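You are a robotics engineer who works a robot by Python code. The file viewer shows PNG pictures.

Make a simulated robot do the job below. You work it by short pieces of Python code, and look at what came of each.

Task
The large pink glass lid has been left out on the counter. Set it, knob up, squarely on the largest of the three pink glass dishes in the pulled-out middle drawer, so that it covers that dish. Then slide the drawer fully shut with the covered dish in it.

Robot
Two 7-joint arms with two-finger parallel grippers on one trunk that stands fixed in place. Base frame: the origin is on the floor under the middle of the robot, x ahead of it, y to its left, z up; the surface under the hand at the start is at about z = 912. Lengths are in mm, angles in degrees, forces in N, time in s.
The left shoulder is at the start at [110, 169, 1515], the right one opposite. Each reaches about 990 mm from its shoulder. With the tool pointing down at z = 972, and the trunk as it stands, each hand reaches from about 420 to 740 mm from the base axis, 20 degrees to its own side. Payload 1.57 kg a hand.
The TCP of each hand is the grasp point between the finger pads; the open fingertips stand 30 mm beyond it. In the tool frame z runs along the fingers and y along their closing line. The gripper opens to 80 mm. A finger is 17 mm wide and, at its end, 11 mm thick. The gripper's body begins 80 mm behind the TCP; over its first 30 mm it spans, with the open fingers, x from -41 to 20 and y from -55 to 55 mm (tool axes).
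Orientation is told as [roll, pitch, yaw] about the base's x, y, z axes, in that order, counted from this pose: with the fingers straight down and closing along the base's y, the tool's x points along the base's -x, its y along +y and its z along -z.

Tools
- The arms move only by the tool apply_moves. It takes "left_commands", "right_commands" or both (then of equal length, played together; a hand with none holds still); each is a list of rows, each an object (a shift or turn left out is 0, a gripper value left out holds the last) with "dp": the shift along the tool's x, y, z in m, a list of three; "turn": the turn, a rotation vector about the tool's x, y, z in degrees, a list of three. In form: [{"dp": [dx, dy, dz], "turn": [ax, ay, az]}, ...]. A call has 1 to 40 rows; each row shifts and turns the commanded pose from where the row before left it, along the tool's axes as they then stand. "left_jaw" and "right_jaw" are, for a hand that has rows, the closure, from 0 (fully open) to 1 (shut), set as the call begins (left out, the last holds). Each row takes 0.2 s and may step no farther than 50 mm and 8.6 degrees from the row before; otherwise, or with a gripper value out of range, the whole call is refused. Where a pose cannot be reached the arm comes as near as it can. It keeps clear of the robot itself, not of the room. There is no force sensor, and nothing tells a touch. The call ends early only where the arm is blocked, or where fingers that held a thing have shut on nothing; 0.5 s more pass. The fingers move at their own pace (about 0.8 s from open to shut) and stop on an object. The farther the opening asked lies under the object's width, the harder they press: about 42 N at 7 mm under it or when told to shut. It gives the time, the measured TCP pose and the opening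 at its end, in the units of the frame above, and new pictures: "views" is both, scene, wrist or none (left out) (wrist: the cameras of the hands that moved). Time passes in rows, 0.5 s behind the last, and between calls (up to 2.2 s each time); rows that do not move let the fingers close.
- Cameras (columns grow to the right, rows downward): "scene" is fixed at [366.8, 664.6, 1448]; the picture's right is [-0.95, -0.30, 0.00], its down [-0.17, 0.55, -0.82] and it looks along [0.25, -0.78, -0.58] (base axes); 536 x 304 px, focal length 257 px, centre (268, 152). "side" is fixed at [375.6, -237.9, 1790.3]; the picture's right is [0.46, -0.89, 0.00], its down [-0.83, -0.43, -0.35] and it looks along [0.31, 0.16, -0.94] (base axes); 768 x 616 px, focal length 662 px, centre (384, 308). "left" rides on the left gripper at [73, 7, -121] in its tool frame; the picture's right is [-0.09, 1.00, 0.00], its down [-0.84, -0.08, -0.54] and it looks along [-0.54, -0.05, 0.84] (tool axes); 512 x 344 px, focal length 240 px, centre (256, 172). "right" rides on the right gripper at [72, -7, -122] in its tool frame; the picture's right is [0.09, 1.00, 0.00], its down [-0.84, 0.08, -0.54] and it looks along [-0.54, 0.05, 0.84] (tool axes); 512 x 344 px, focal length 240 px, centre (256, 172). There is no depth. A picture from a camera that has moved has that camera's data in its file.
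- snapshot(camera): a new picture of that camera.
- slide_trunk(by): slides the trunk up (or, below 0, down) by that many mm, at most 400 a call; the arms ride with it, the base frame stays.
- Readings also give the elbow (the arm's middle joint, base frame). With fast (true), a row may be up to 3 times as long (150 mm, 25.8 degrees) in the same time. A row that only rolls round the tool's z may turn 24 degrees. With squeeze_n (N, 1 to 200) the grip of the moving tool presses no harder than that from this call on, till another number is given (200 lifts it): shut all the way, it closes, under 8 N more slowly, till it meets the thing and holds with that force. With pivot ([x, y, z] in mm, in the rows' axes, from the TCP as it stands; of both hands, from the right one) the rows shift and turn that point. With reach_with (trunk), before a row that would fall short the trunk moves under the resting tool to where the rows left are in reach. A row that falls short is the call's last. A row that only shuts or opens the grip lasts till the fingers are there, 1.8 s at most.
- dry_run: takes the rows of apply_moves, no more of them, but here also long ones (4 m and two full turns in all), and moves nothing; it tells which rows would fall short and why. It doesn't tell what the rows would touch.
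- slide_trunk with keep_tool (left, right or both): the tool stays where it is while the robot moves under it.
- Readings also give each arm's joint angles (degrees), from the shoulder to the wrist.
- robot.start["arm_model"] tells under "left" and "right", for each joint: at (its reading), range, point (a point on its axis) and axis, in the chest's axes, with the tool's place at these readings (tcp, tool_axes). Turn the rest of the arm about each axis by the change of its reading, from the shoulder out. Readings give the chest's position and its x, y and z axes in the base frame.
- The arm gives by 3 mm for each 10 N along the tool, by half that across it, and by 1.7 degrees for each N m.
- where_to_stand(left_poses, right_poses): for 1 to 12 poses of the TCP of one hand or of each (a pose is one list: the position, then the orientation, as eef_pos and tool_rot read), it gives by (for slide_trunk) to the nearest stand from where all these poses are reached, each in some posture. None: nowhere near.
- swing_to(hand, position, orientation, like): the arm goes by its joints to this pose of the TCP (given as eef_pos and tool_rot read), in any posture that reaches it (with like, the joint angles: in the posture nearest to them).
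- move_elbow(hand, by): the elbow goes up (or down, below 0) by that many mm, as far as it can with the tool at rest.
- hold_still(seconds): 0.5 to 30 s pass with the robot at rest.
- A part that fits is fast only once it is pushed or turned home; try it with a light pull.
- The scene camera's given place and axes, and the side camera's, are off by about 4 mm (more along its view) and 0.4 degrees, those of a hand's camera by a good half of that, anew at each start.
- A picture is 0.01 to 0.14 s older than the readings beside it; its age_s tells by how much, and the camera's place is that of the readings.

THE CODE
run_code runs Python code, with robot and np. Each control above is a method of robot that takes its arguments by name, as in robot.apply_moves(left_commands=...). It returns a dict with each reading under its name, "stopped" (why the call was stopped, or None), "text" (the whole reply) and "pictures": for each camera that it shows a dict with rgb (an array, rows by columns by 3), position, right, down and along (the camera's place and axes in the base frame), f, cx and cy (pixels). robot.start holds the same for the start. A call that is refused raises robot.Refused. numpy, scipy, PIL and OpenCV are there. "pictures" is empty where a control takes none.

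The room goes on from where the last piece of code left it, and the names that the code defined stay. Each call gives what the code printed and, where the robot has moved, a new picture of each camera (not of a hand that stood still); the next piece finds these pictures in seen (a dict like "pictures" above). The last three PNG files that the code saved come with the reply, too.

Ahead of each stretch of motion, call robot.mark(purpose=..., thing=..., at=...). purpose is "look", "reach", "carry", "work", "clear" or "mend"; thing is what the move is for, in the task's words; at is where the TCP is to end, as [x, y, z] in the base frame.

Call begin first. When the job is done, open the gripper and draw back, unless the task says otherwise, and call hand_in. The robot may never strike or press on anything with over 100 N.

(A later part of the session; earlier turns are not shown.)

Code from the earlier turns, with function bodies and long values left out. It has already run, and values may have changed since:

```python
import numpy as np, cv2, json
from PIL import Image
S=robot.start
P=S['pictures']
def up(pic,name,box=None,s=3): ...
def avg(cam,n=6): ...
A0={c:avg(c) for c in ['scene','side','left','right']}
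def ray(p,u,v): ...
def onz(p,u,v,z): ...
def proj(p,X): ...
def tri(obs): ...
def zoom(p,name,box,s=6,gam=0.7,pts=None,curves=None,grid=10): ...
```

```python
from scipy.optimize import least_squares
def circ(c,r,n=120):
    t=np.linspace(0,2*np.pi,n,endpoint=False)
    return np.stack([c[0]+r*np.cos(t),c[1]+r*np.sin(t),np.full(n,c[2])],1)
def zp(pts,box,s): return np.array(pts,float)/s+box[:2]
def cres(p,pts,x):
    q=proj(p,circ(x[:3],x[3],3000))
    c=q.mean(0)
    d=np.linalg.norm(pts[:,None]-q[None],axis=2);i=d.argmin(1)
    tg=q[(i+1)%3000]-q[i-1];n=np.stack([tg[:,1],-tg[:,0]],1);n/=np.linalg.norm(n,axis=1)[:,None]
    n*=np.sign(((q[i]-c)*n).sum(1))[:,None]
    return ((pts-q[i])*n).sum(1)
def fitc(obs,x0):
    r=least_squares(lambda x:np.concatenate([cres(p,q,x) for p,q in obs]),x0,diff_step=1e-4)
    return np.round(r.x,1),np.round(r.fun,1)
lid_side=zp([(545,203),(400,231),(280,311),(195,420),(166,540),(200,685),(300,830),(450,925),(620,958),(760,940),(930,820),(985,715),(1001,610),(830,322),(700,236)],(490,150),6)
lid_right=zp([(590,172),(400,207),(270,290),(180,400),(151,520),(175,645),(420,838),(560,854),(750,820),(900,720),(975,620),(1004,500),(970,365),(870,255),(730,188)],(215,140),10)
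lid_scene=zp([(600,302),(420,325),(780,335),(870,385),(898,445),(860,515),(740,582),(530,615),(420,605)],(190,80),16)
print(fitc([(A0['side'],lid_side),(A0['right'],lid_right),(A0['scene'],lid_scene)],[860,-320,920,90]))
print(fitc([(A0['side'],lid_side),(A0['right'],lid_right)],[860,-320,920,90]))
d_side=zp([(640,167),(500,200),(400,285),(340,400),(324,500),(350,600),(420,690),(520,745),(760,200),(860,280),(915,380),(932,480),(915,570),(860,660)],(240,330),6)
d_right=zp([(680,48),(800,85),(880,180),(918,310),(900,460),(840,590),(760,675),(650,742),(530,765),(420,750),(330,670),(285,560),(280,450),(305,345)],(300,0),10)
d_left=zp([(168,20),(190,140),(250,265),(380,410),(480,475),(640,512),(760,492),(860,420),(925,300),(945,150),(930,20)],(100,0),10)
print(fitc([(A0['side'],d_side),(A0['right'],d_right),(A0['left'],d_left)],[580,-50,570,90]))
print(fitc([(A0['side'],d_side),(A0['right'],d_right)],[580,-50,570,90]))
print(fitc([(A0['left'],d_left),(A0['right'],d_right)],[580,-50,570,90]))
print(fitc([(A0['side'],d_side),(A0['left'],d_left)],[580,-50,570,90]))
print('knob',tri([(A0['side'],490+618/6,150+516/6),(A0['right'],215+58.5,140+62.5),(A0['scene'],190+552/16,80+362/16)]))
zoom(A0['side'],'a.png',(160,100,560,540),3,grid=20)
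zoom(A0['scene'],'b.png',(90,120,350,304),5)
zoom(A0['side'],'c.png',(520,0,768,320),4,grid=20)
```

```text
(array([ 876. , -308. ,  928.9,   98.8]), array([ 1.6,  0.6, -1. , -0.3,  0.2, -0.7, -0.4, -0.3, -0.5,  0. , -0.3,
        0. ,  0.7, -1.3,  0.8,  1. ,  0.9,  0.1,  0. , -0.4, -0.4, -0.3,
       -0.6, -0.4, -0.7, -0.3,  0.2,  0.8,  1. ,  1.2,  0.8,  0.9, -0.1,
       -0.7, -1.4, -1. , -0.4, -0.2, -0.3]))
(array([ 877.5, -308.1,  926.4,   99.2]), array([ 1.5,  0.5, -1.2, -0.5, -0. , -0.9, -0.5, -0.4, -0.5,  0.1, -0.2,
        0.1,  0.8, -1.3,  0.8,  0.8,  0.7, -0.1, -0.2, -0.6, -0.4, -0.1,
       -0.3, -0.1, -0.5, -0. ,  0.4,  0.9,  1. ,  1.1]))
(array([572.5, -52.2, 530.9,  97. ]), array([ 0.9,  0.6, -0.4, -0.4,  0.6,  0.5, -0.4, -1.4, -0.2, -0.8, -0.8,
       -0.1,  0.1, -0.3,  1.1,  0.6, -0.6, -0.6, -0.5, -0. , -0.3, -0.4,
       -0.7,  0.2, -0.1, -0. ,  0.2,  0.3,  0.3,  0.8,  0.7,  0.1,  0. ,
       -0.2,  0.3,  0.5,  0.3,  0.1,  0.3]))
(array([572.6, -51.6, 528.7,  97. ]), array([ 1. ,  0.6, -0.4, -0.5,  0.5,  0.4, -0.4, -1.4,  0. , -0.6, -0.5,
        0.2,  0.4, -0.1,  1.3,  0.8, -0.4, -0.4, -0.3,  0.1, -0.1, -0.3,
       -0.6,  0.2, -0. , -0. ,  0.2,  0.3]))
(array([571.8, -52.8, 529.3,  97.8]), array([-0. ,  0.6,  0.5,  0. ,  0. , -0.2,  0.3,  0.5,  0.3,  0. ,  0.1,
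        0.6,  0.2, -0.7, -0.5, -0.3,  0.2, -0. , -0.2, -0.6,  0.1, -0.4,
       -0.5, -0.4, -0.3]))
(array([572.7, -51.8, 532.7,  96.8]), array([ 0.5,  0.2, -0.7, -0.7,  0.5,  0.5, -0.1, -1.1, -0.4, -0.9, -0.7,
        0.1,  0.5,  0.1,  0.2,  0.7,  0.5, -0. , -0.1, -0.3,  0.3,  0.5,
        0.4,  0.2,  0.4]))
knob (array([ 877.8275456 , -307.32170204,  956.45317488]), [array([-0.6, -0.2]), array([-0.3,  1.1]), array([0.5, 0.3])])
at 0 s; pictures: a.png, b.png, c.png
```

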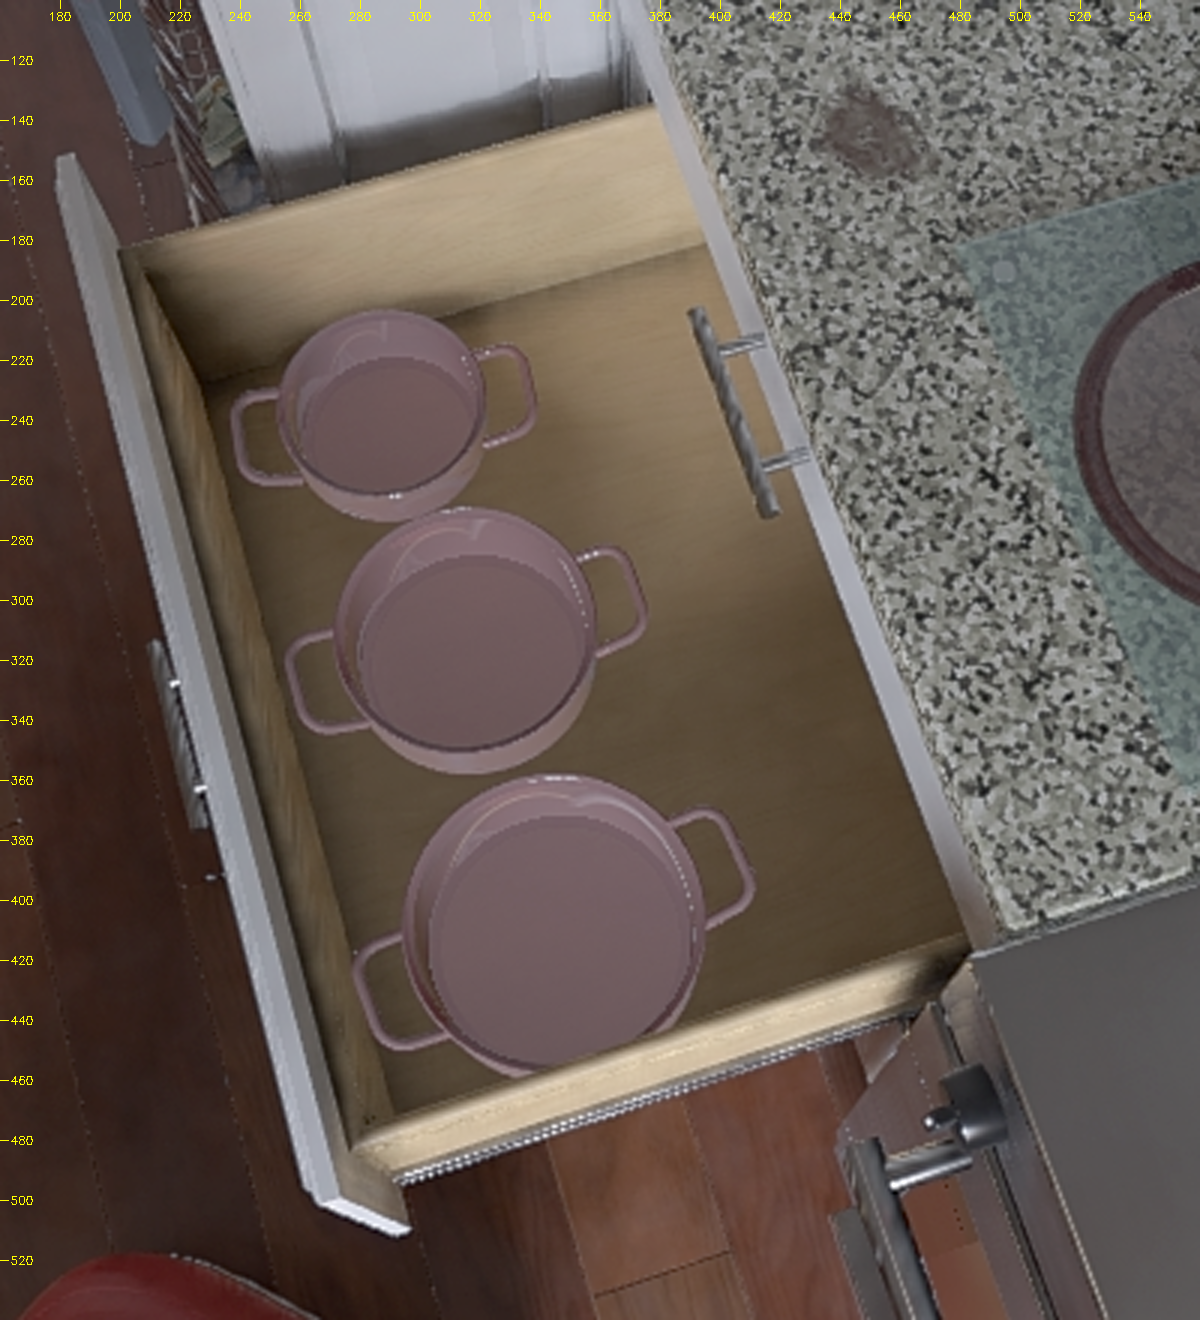

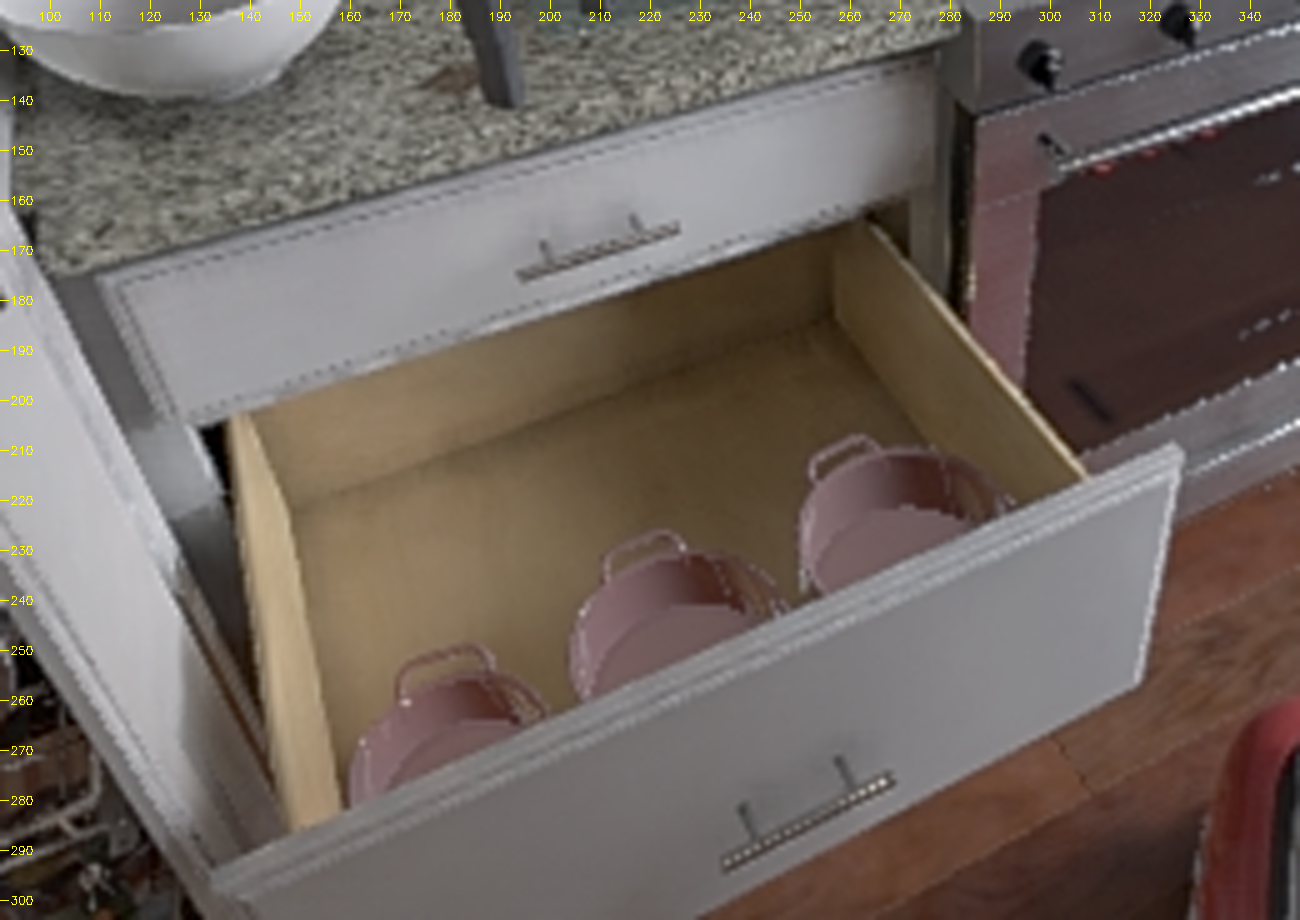

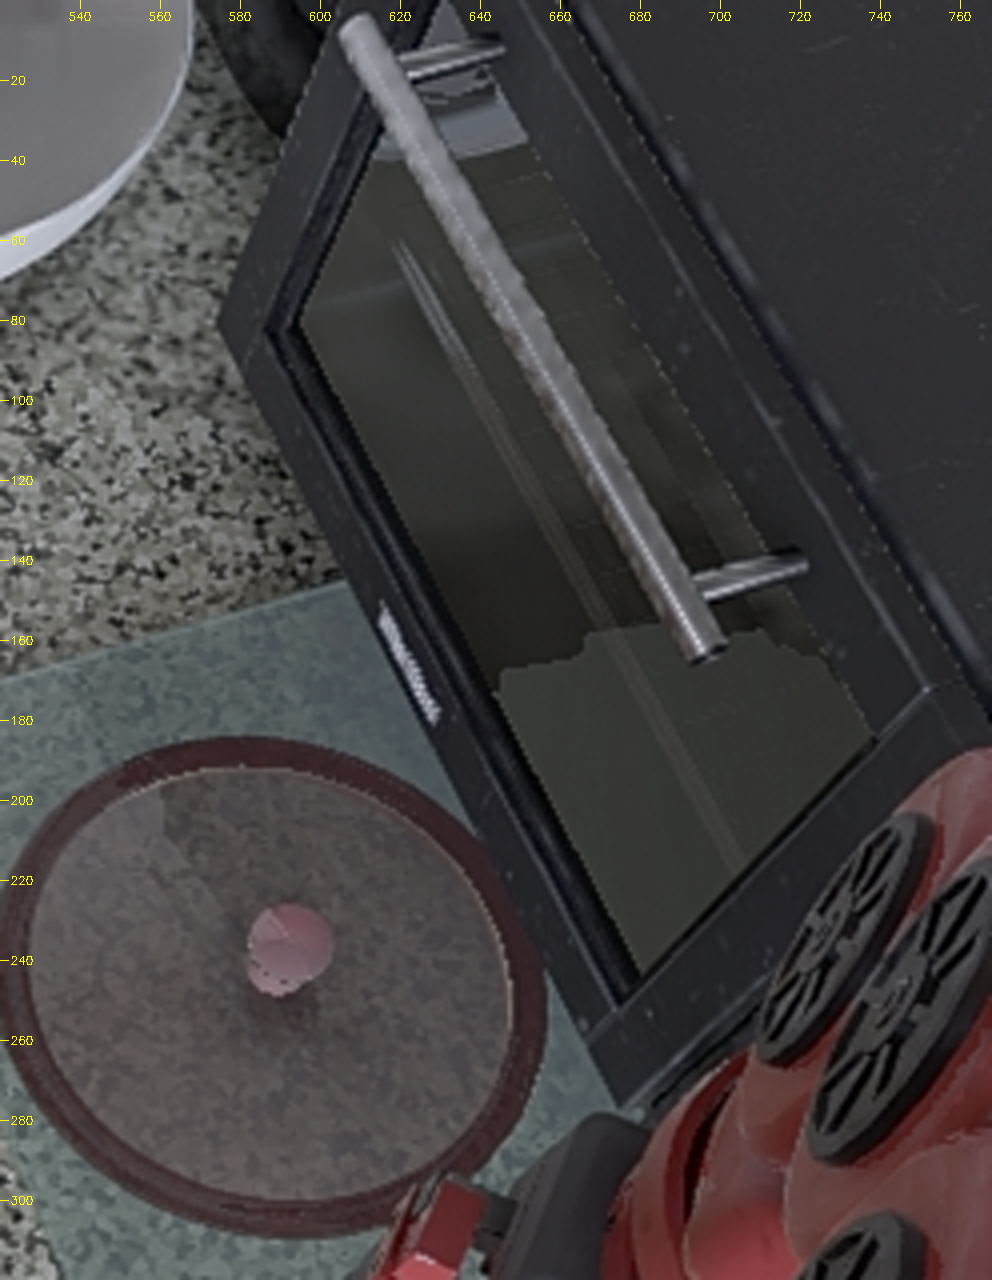

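```python
np.set_printoptions(precision=1,suppress=True,linewidth=160)
sd=lambda x,y:(A0['side'],160+x/3,100+y/3)
sc=lambda x,y:(A0['scene'],90+x/5,120+y/5)
sc3=lambda x,y:(A0['scene'],x/3,y/3)
rt=lambda x,y:(A0['right'],x/3,y/3)
lf=lambda x,y:(A0['left'],x/3,y/3)
sd4=lambda x,y:(A0['side'],520+x/4,y/4)
pts={
'front top right(back edge)':[sd(337,1199),sc(1172,443)],
'front top left(back edge)':[sd(74,154),sc(210,880),lf(1066,354),rt(1499,472)],
'front bottom right':[sd(400,1235),sc(1141,682)],
'handle L':[sd(157,644),sc(723,866)],
'handle R':[sd(200,827),sc(892,778)],
'top handle L':[sd(696,311),sc(517,277)],
'top handle R':[sd(770,516),sc(680,228),lf(383,378),rt(1067,420)],
'box front right top':[sd(351,1145)],
'box front left top':[sd(120,250),lf(1000,318),rt(1425,428)],
'counter right corner':[sd(1006,928),sc(958,22),rt(905,205)],
'toaster handle L':[sd4(355,27),sc3(492,185)],
'toaster handle R':[sd4(708,652),sc3(668,162)],
'mat corner':[sd(958,245),lf(298,632)],
'oven handle L':[sd(873,1140),sc(1055,168)],
}
K={}
for k,o in pts.items():
    if len(o)>1:
        K[k],e=tri(o);print(k,K[k],e)
d=K['front top left(back edge)']-K['front top right(back edge)'];print(np.degrees(np.arctan2(d[1],d[0])),np.linalg.norm(d))
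for a in [sd(351,1145),sd(965,940),sd(120,250),sd(650,107)]: print(onz(*a,K['box front left top'][2]))
for a in [sd(1006,928),sd(660,40),sd4(218,325),sd4(618,1103)]: print(onz(*a,915))
```

```text
front top right(back edge) [364.1 -45.8 704.9] [array([ 0.3, -0.5]), array([0.2, 0.1])]
front top left(back edge) [842.8 435.5 694.7] [array([0.2, 1.1]), array([ 0.3, -0.8]), array([ 2.1, -1.9]), array([-1.5,  1.5])]
front bottom right [356.6 -41.6 402.9] [array([-0.7,  1.2]), array([-0.6, -0.1])]
handle L [613.3 274.7 534.1] [array([-0.5,  1. ]), array([-0.6, -0.2])]
handle R [519.3 181.1 537.2] [array([-0.4,  0.8]), array([-0.4, -0.1])]
top handle L [884.    8.1 781. ] [array([ 0.1, -0.6]), array([0.2, 0.1])]
top handle R [784.6 -88.2 785.2] [array([0.1, 0.7]), array([ 0.7, -0.6]), array([ 2.1, -0.1]), array([-0.3,  0.9])]
box front left top [823.7 395.9 635.4] [array([4.6, 1. ]), array([ 2.2, -3.1]), array([0.8, 1.7])]
counter right corner [ 604.6 -288.6  901.6] [array([-0.6,  0.3]), array([ 0.2, -0. ]), array([-0.3,  0.9])]
toaster handle L [1065.  -195.1 1153.4] [array([ 0.3, -1.5]), array([0.4, 0.3])]
toaster handle R [ 893.8 -361.6 1156.5] [array([-0.2,  0.7]), array([-0.2, -0.1])]
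mat corner [ 899.5 -127.6  927.9] [array([-0.4,  1.4]), array([0.3, 1.1])]
oven handle L [ 509.8 -281.1  771.6] [array([-0.3,  0.7]), array([-0.2, -0.1])]
45.15315802903533 678.8907865896066
[391.3 -25.5 635.4]
[ 656.8 -286.1  635.4]
[821.3 405.4 635.4]
[1082.6  143.2  635.4]
[ 601.9 -288.4  915. ]
[950.8  65.5 915. ]
[1149.4 -185.2  915. ]
[ 896.9 -438.6  915. ]
at 0 s; pictures: none, as the robot has not moved
```

```python
from scipy.spatial.transform import Rotation as Rot, Slerp
R0=np.diag([-1.,1,-1])
def RM(rpy): return Rot.from_euler('xyz',rpy,degrees=True).as_matrix()@R0
def RPY(R): return Rot.from_matrix(R@R0).as_euler('xyz',degrees=True)
U=np.array([1,1,0])/2**.5;N=np.array([1,-1,0])/2**.5;Z=np.array([0,0,1.])
def W(u,n,z): return u*U+n*N+z*Z
def UN(p): p=np.asarray(p);return np.array([p@U,p@N,p[2]])
for pit in [-10,-15,-20,-25,-30]:
  for yaw in [-20]:
    a=robot.where_to_stand(right_poses=[[870,-305,970,0,pit,yaw]])
    b=robot.where_to_stand(right_poses=[[565,-50,575,0,pit,yaw]])
    c=robot.where_to_stand(right_poses=[[870,-305,970,0,pit,yaw],[850,-290,1020,0,pit,yaw],[580,-30,1000,0,pit,yaw],[580,-30,800,0,pit,yaw],[565,-50,575,0,pit,yaw]])
    print(pit,yaw,a['text'],'|',b['text'],'|',c['text'])
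for pit in [-30,-45,-60,-75]:
    for h in ['left','right']:
        a=robot.where_to_stand(**{h+'_poses':[[*W(560,n,600),0,pit,-45] for n in (200,400,630)]})
        print(h,pit,a['text'])
```

```text
-10 -20 by: None | by: -300.0 | by: None
-15 -20 by: None | by: -300.0 | by: None
-20 -20 by: None | by: -300.0 | by: None
-25 -20 by: None | by: -300.0 | by: None
-30 -20 by: None | by: -300.0 | by: None
left -30 by: None
right -30 by: None
left -45 by: -700.0
right -45 by: None
left -60 by: -700.0
right -60 by: None
left -75 by: -700.0
right -75 by: None
at 0 s; pictures: scene, side
```

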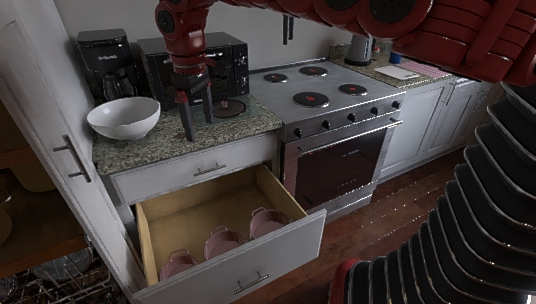

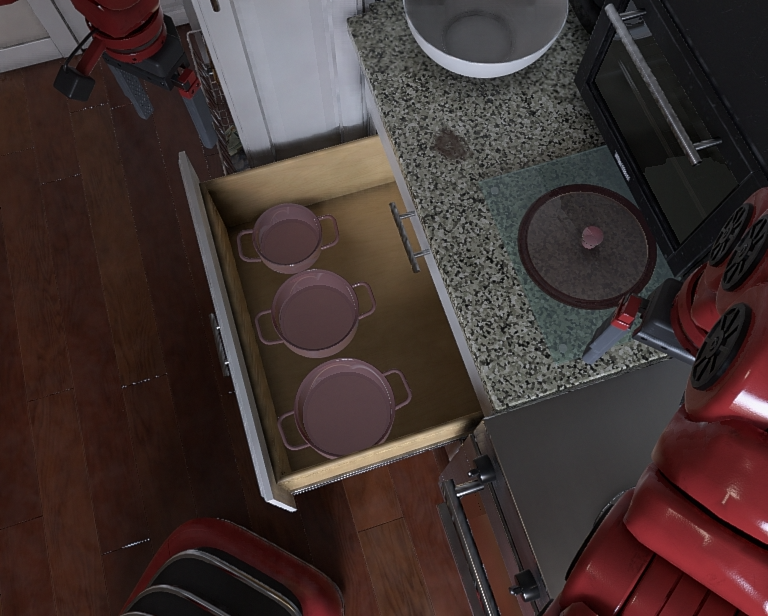

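```python
import time
state=dict(S)
def cur(h): return np.array(state[h+'_eef_pos'],float),RM(state[h+'_tool_rot'])
def rows_from(p,R,poses):
    rows=[]
    for q,Q in poses:
        rows.append({'dp':(R.T@(np.asarray(q)-p)/1000).tolist(),'turn':Rot.from_matrix(R.T@Q).as_rotvec(degrees=True).tolist()})
        p,R=np.asarray(q,float),Q
    return rows
for pit in [-15,-25,-35,-45]:
    t=time.time()
    r=robot.dry_run(right_commands=rows_from(*cur('right'),[([870,-305,970],RM([0,pit,-15]))]))
    print(pit,r['text'],time.time()-t)
    print(robot.where_to_stand(right_poses=[[870,-305,970,0,pit,-15]])['text'])
print(r.keys())
```

```text
-15 right hand would fall short: row 1 (row 1: the arm can't take that pose from this posture; short by 188.0 mm and 10.0 degrees; no clear posture reaches the last pose from here; with reach_with the robot looks for a place from which the rows are in reach) 0.16297125816345215
by: None
-25 right hand would fall short: row 1 (row 1: the arm can't take that pose from this posture; short by 135.0 mm and 10.0 degrees; no clear posture reaches the last pose from here; with reach_with the robot looks for a place from which the rows are in reach) 0.14999008178710938
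by: None
-35 right hand would fall short: row 1 (row 1: the arm can't take that pose from this posture; short by 81.0 mm and 8.0 degrees; no clear posture reaches the last pose from here; with reach_with the robot looks for a place from which the rows are in reach) 0.14687728881835938
by: None
-45 right hand would fall short: row 1 (row 1: the arm can't take that pose from this posture; short by 36.0 mm and 4.0 degrees; the last pose is in reach with the trunk moved by -100.0 mm; with reach_with the robot looks for a place from which the rows are in reach) 0.058351755142211914
by: -400.0
dict_keys(['stopped', 'text', 'right hand would fall short', 'pictures'])
at 0 s; pictures: scene, side
```

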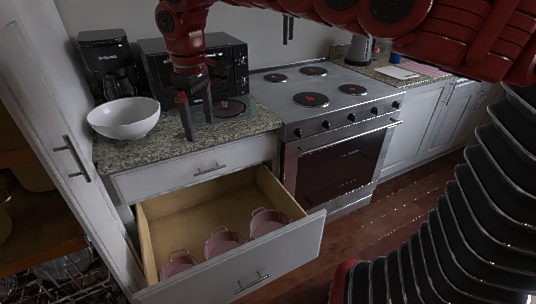

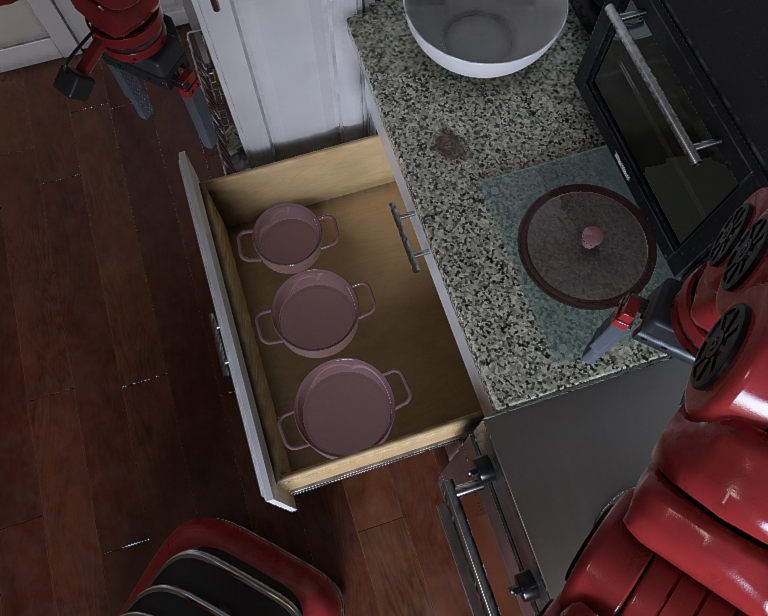

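```python
AM=S['arm_model']
C0=np.array(S['chest position']);CA=np.array(S['chest axes']).T
def rotm(v):
    a=np.linalg.norm(v)
    if a<1e-12: return np.eye(3)
    k=v/a;Kx=np.array([[0,-k[2],k[1]],[k[2],0,-k[0]],[-k[1],k[0],0]])
    return np.eye(3)+np.sin(a)*Kx+(1-np.cos(a))*Kx@Kx
def fk(h,q,dz=0,full=False):
    m=AM[h];R=CA.copy();t=C0+[0,0,dz];J=[]
    for i in range(7):
        p=np.array(m['point'][i]);J.append(R@p+t)
        Ri=rotm(np.array(m['axis'][i])*np.radians(q[i]-m['at'][i]))
        t=t+R@(p-Ri@p);R=R@Ri
    P_=R@np.array(m['tcp'])+t;Q=R@np.array(m['tool_axes']).T
    return (P_,Q,np.array(J)) if full else (P_,Q)
def ik(h,p,Q,dz,q0,marg=0.0):
    rg=np.array(AM[h]['range']);lo=rg[:,0]+marg;hi=rg[:,1]-marg
    q0=np.clip(q0,lo+1e-3,hi-1e-3)
    wt=np.linalg.norm(AM[h]['axis'],axis=1)
    def f(q):
        a,B=fk(h,q,dz);return np.r_[a-p,300*Rot.from_matrix(B@Q.T).as_rotvec(),0.02*(q-q0)*wt]
    r=least_squares(f,q0,bounds=(lo,hi),max_nfev=60)
    return r.x,np.linalg.norm(r.fun[:3]),np.degrees(np.linalg.norm(r.fun[3:6])/300)
print(fk('right',AM['right']['at'],0,True))
for pit in [-25,-30,-35,-40,-45]:
    for dz in [-100,-200,-300,-400,-500]:
        q,e,a=ik('right',np.array([865,-305,965]),RM([0,pit,-10]),dz,AM['right']['at'])
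        print(pit,dz,q,round(e,1),round(a,1),fk('right',q,dz,True)[2][3])
```

```text
(array([ 602.8, -374. , 1249.5]), array([[-1., -0.,  0.],
       [-0.,  1.,  0.],
       [-0.,  0., -1.]]), array([[ 109.7, -170.3, 1514.8],
       [ 134.8, -255.8, 1366.5],
       [ 192.2, -343.8, 1401.5],
       [ 410.8, -368.3, 1465.3],
       [ 461.2, -369.8, 1493.1],
       [ 602.3, -374.1, 1464.5],
       [ 602.4, -374.1, 1404.5]]))
-25 -100 [ 18.9  24.3  -4.5   8.6  -2.2 -25.7  -1.1] 52.4 5.3 [ 523.1 -242.1 1199.4]
-25 -200 [ 18.9  27.6  -4.5   8.7  -1.  -29.2  -0.5] 42.2 4.9 [ 529.4 -244.4 1157.6]
-25 -300 [ 19.   31.   -4.4   8.7   0.5 -32.3   0. ] 45.5 5.8 [ 525.8 -245.1 1115.3]
-25 -400 [ 19.2  34.1  -4.1   8.7   2.1 -34.6   0.5] 60.3 8.0 [ 513.4 -244.2 1068.8]
-25 -500 [ 19.3  37.   -3.7   8.7   3.6 -36.3   0.9] 85.0 11.5 [ 494.8 -241.9 1015.1]
-30 -100 [ 18.9  23.9  -4.5   8.6  -2.2 -24.2  -1.2] 42.6 4.0 [ 521.9 -241.9 1194. ]
-30 -200 [ 18.9  27.4  -4.5   8.7  -1.1 -27.8  -0.5] 31.2 3.5 [ 529.3 -244.3 1153.2]
-30 -300 [ 19.   30.8  -4.4   8.7   0.4 -30.9   0. ] 33.8 4.2 [ 526.2 -245.2 1112.2]
-30 -400 [ 19.2  34.   -4.1   8.7   2.  -33.4   0.5] 48.4 6.3 [ 514.  -244.3 1066.8]
-30 -500 [ 19.3  36.9  -3.8   8.7   3.5 -35.2   0.9] 73.1 9.7 [ 495.2 -242.  1014.2]
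-35 -100 [ 18.9  23.6  -4.5   8.6  -2.2 -22.6  -1.3] 33.1 2.8 [ 520.5 -241.6 1187.7]
-35 -200 [ 18.9  27.1  -4.5   8.7  -1.1 -26.3  -0.6] 20.4 2.1 [ 529.  -244.3 1148.1]
-35 -300 [ 19.   30.6  -4.4   8.7   0.3 -29.6  -0. ] 22.3 2.6 [ 526.7 -245.2 1108.5]
-35 -400 [ 19.2  33.8  -4.1   8.7   1.9 -32.1   0.5] 36.6 4.6 [ 514.8 -244.4 1064.2]
-35 -500 [ 19.4  36.8  -3.8   8.7   3.4 -34.    0.9] 61.2 8.0 [ 496.  -242.1 1012.5]
-40 -100 [ 19.   23.1  -4.5   8.7  -2.2 -20.8  -1.5] 24.3 1.8 [ 518.7 -241.3 1180.6]
-40 -200 [ 19.   26.7  -4.5   8.7  -1.2 -24.7  -0.7] 9.8 0.9 [ 528.7 -244.2 1142.1]
-40 -300 [ 19.   30.3  -4.4   8.7   0.2 -28.1  -0.1] 11.0 1.2 [ 527.2 -245.3 1104. ]
-40 -400 [ 19.2  33.7  -4.2   8.7   1.8 -30.8   0.4] 24.9 3.0 [ 515.7 -244.5 1061.1]
-40 -500 [ 19.4  36.7  -3.8   8.7   3.3 -32.7   0.9] 49.4 6.3 [ 497.  -242.3 1010.4]
-45 -100 [ 19.   22.7  -4.5   8.7  -2.2 -18.9  -1.7] 16.3 1.0 [ 516.5 -241.  1172.5]
-45 -200 [ 22.3  26.2  -7.3   8.7  -3.7 -23.    0.7] 0.1 0.0 [ 526.9 -247.  1134.2]
-45 -300 [ 22.3  30.   -7.    8.7  -1.2 -26.6   1.4] 0.2 0.0 [ 526.7 -249.1 1098.3]
-45 -400 [ 19.2  33.4  -4.2   8.7   1.7 -29.4   0.4] 13.4 1.6 [ 516.7 -244.7 1057.4]
-45 -500 [ 19.4  36.5  -3.9   8.7   3.2 -31.4   0.8] 37.8 4.7 [ 498.2 -242.5 1007.8]
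at 0 s; pictures: none, as the robot has not moved
```

```python
def line(a,b,n=40): return np.linspace(a,b,n)
cv=[]
for h in ['left','right']:
    p,Q,J=fk(h,AM[h]['at'],0,True)
    cv.append(np.vstack([line(a,b) for a,b in zip(J,list(J[1:])+[p])]))
    p,Q=cur(h)
    cv.append(np.vstack([circ(p+[0,0,z],r) for z,r in [(130,40),(170,50),(215,55)]]))
zoom(A0['scene'],'a.png',(130,0,536,150),4,gam=0.55,curves=cv,grid=20)
zoom(A0['side'],'b.png',(30,0,250,170),6,gam=0.55,curves=cv)
zoom(A0['side'],'c.png',(520,170,768,616),3,gam=0.6,curves=cv,grid=20)
```

```text
at 0 s; pictures: a.png, b.png, c.png
```

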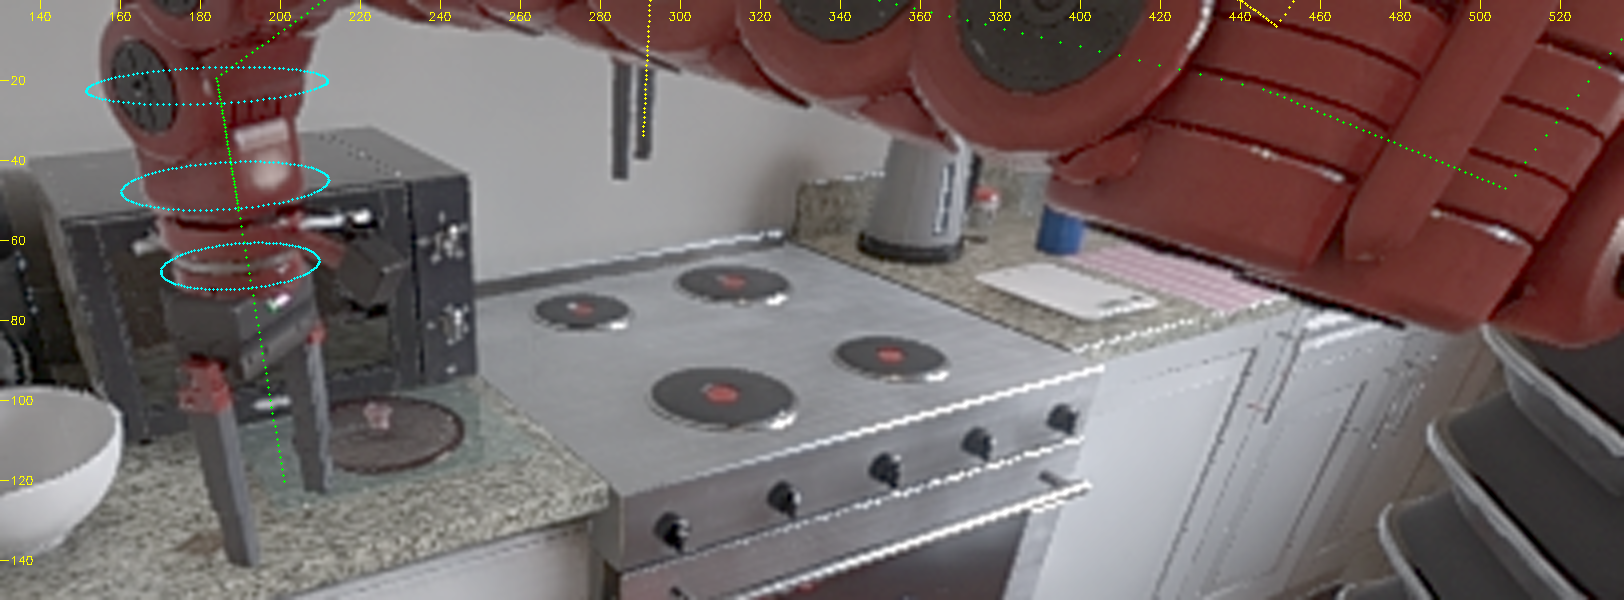

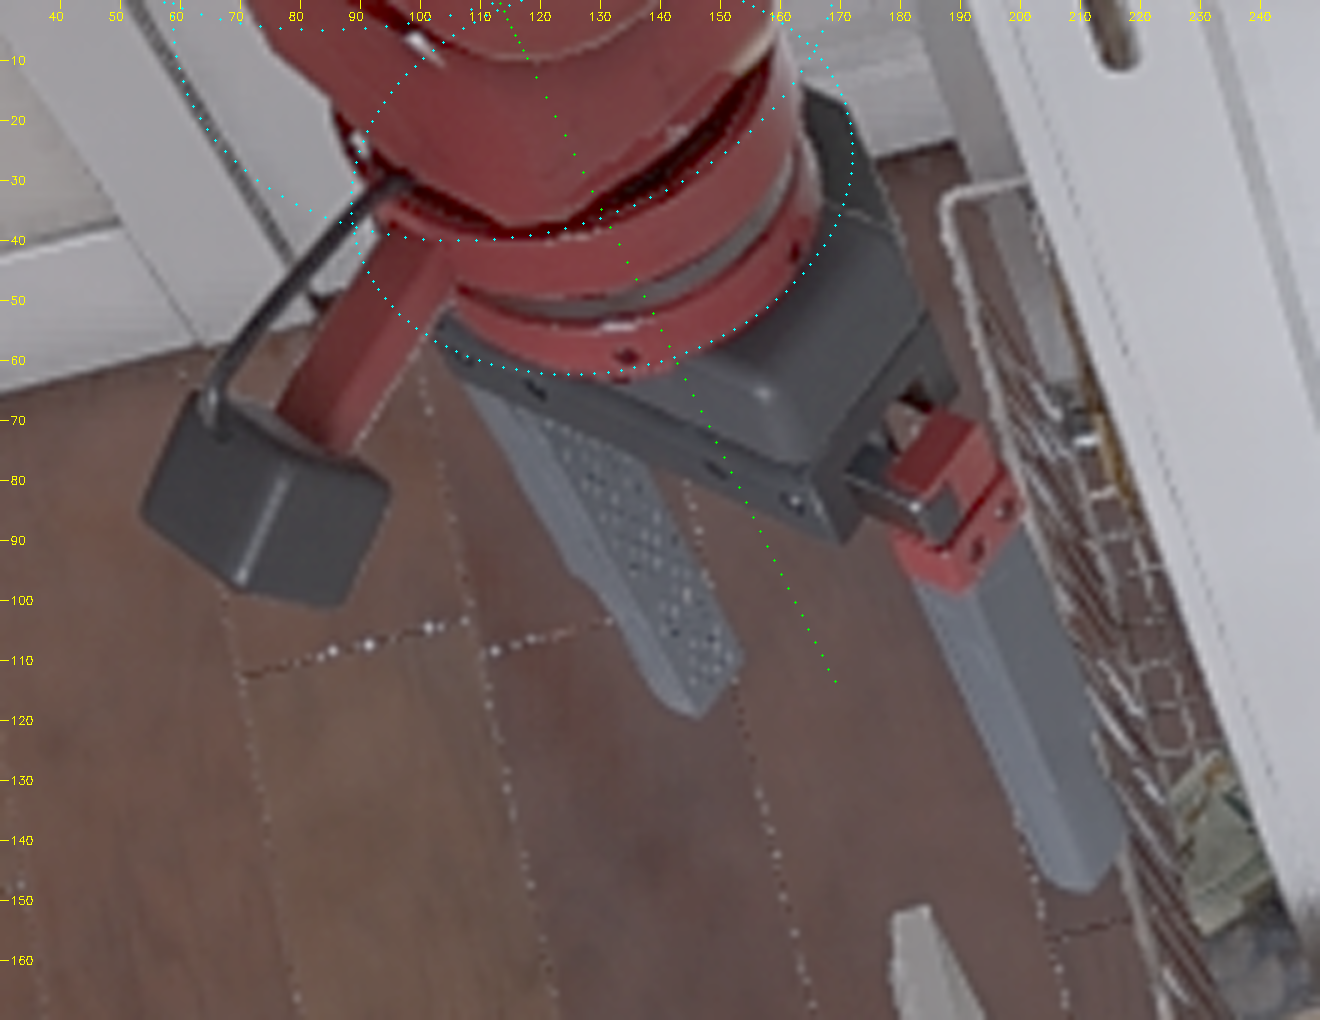

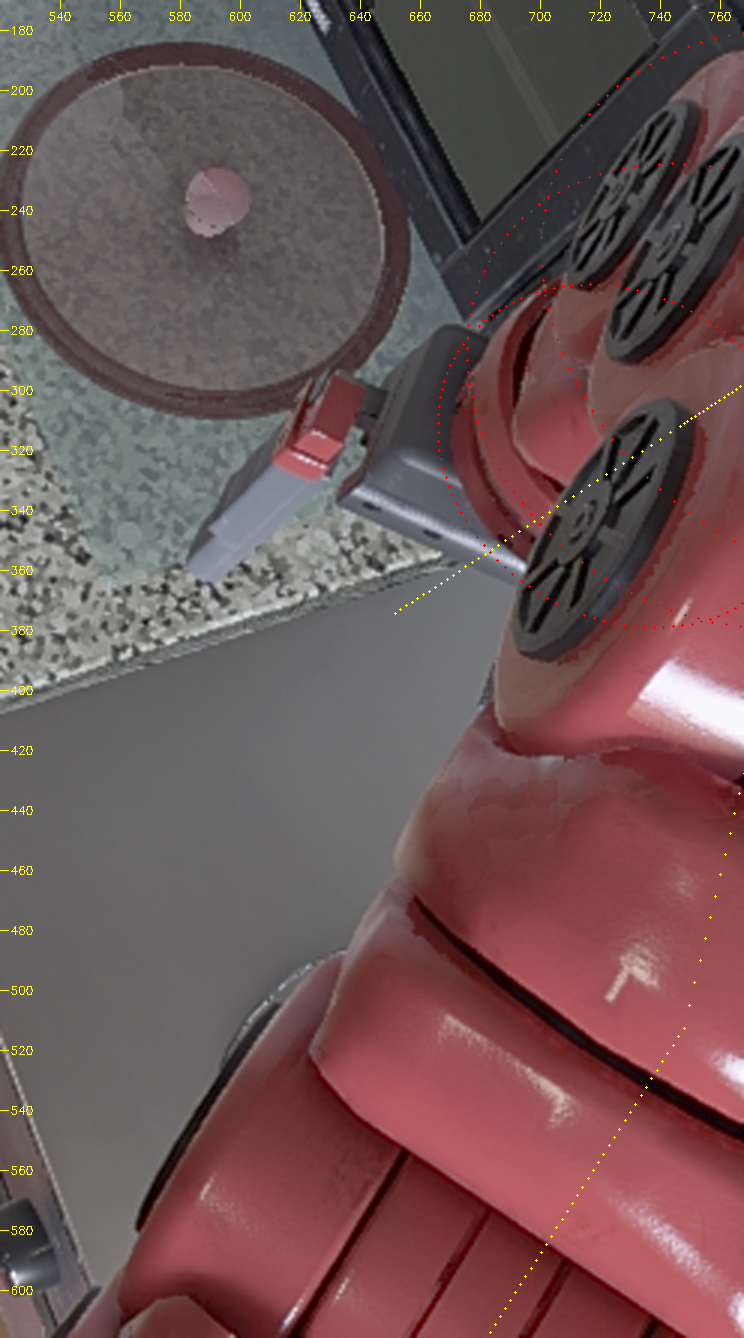

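```python
def build(h):
    m=AM[h];Pn=np.array(m['point']);Ax=np.array(m['axis']);nn=np.round(np.linalg.norm(Ax,axis=1)).astype(int);Ax=Ax/np.linalg.norm(Ax,axis=1)[:,None]
    q=np.radians(m['at']);L=57.6
    d=np.array(m['tool_axes'][2],float)
    ch=[]
    for i in range(6,-1,-1):
        p=Pn[i].copy()
        for k in range(nn[i]):
            ch.append((i,p.copy(),Ax[i]))
            if nn[i]>1:
                d=rotm(-Ax[i]*q[i])@d;p=p-L*d
    return ch[::-1]
CH={h:build(h) for h in AM}
for c in CH['right']: print(c[0],c[1])
def fk(h,q,dz=0,full=False):
    m=AM[h];R=CA.copy();t=C0+[0,0,dz];J=[]
    dq=np.radians(np.asarray(q)-m['at'])
    for i,p,a in CH[h]:
        J.append(R@p+t)
        Ri=rotm(a*dq[i]);t=t+R@(p-Ri@p);R=R@Ri
    P_=R@np.array(m['tcp'])+t;Q=R@np.array(m['tool_axes']).T
    return (P_,Q,np.array(J)) if full else (P_,Q)
for pit in [-15,-25,-30,-35,-40,-45]:
    for dz in [0,-100,-200,-300,-400]:
        q,e,a=ik('right',np.array([870,-305,970]),RM([0,pit,-15]),dz,AM['right']['at'])
        print(pit,dz,q,round(e,1),round(a,1))
for pit in [-36,-38,-40,-42,-44]:
    print(pit,robot.dry_run(right_commands=rows_from(*cur('right'),[([865,-305,965],RM([0,pit,-10]))]))['text'])
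```

```text
0 [ 105.1 -168.7   86. ]
1 [ 105.3 -168.6    1. ]
1 [ 115.1 -201.5  -45.3]
1 [ 130.6 -254.3  -62.2]
2 [ 145.9 -306.4  -43.2]
2 [ 187.9 -342.3  -26.9]
3 [ 244.1 -351.1  -18.2]
3 [ 299.6 -358.2   -4.5]
3 [ 353.8 -363.4   14.2]
3 [ 406.3 -366.8   37.6]
4 [ 456.6 -368.3   65.5]
5 [ 504.2 -369.8   92.1]
5 [ 560.9 -371.5   81.6]
5 [ 597.8 -372.6   37.4]
6 [ 598.1 -372.6  -22.6]
-15 0 [  9.7  26.6  -0.1  -0.3  -1.6 -18.2   6. ] 77.0 9.2
-15 -100 [  9.7  29.6  -0.1  -0.1  -1.5 -21.8   5.7] 59.7 8.1
-15 -200 [  9.7  32.7  -0.1  -0.   -1.4 -25.1   5.5] 54.1 8.0
-15 -300 [  9.7  35.8  -0.1   0.   -1.4 -27.8   5.3] 58.7 9.1
-15 -400 [  9.7  37.   -0.1   2.7  -1.4 -31.7   5. ] 73.0 11.7
-25 0 [  9.4  26.   -0.1  -0.5  -3.2 -15.1   7.2] 56.9 5.9
-25 -100 [  9.4  29.1  -0.1  -0.4  -2.8 -18.9   6.7] 37.1 4.5
-25 -200 [  9.4  32.4  -0.1  -0.2  -2.6 -22.4   6.2] 30.1 4.2
-25 -300 [  9.4  35.5  -0.1  -0.2  -2.4 -25.3   5.8] 34.1 5.1
-25 -400 [  9.4  37.   -0.2   2.3  -2.4 -29.3   5.2] 48.0 7.5
-30 0 [  9.3  25.6  -0.1  -0.7  -4.3 -13.4   8.2] 47.4 4.4
-30 -100 [  9.2  28.8  -0.1  -0.5  -3.7 -17.3   7.4] 26.0 3.0
-30 -200 [  9.2  32.1  -0.2  -0.4  -3.3 -20.9   6.7] 18.2 2.4
-30 -300 [  9.2  35.4  -0.2  -0.3  -3.1 -24.    6.1] 21.8 3.1
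-30 -400 [  9.2  37.   -0.2   2.   -2.9 -27.9   5.4] 35.5 5.5
-35 0 [  9.1  25.3  -0.1  -0.8  -5.8 -11.6   9.6] 38.6 3.2
-35 -100 [  9.1  28.5  -0.2  -0.6  -4.9 -15.5   8.4] 15.2 1.6
-35 -200 [  9.2  31.8  -0.3  -0.5  -4.2 -19.4   7.4] 6.4 0.8
-35 -300 [  9.1  35.2  -0.2  -0.4  -3.8 -22.6   6.6] 9.6 1.3
-35 -400 [  9.1  37.   -0.2   1.7  -3.5 -26.5   5.7] 23.1 3.5
-40 0 [ 9.  24.8 -0.2 -1.  -8.1 -9.6 11.8] 30.5 2.1
-40 -100 [  9.   28.1  -0.3  -0.8  -6.4 -13.7   9.8] 4.8 0.5
-40 -200 [ 22.8  29.9  -9.8   2.   -9.  -19.5  13.8] 0.0 0.0
-40 -300 [ 19.4  33.8  -7.3   1.3  -4.5 -22.4  11.3] 0.1 0.0
-40 -400 [  8.9  37.   -0.3   1.3  -4.2 -25.    6.1] 10.6 1.6
-45 0 [  8.8  24.3  -0.2  -1.1 -11.6  -7.6  15.2] 23.5 1.3
-45 -100 [ 20.8  25.7  -8.3   2.  -15.2 -13.9  16.4] 0.1 0.0
-45 -200 [ 32.8  27.9 -16.9   3.9 -16.3 -19.   17.9] 0.0 0.0
-45 -300 [ 32.9  32.  -16.7   3.6  -9.2 -22.1  17.1] 0.0 0.0
-45 -400 [ 18.5  36.9  -6.6   1.2  -3.2 -23.5  10.7] 0.1 0.0
-36 right hand would fall short: row 1 (row 1: the arm can't take that pose from this posture; short by 70.0 mm and 7.0 degrees; the last pose is in reach with the trunk moved by -200.0 mm; with reach_with the robot looks for a place from which the rows are in reach)
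-38 right hand would fall short: row 1 (row 1: the arm can't take that pose from this posture; short by 61.0 mm and 6.0 degrees; the last pose is in reach with the trunk moved by -150.0 mm; with reach_with the robot looks for a place from which the rows are in reach)
-40 right hand would fall short: row 1 (row 1: the arm can't take that pose from this posture; short by 48.0 mm and 5.0 degrees; the last pose is in reach with the trunk moved by -100.0 mm; with reach_with the robot looks for a place from which the rows are in reach)
-42 right hand would fall short: row 1 (row 1: the arm can't take that pose from this posture; short by 41.0 mm and 5.0 degrees; the last pose is in reach with the trunk moved by -100.0 mm; with reach_with the robot looks for a place from which the rows are in reach)
-44 right hand would fall short: row 1 (row 1: the arm can't take that pose from this posture; short by 35.0 mm and 4.0 degrees; the last pose is in reach with the trunk moved by -100.0 mm; with reach_with the robot looks for a place from which the rows are in reach)
at 0 s; pictures: scene, side
```

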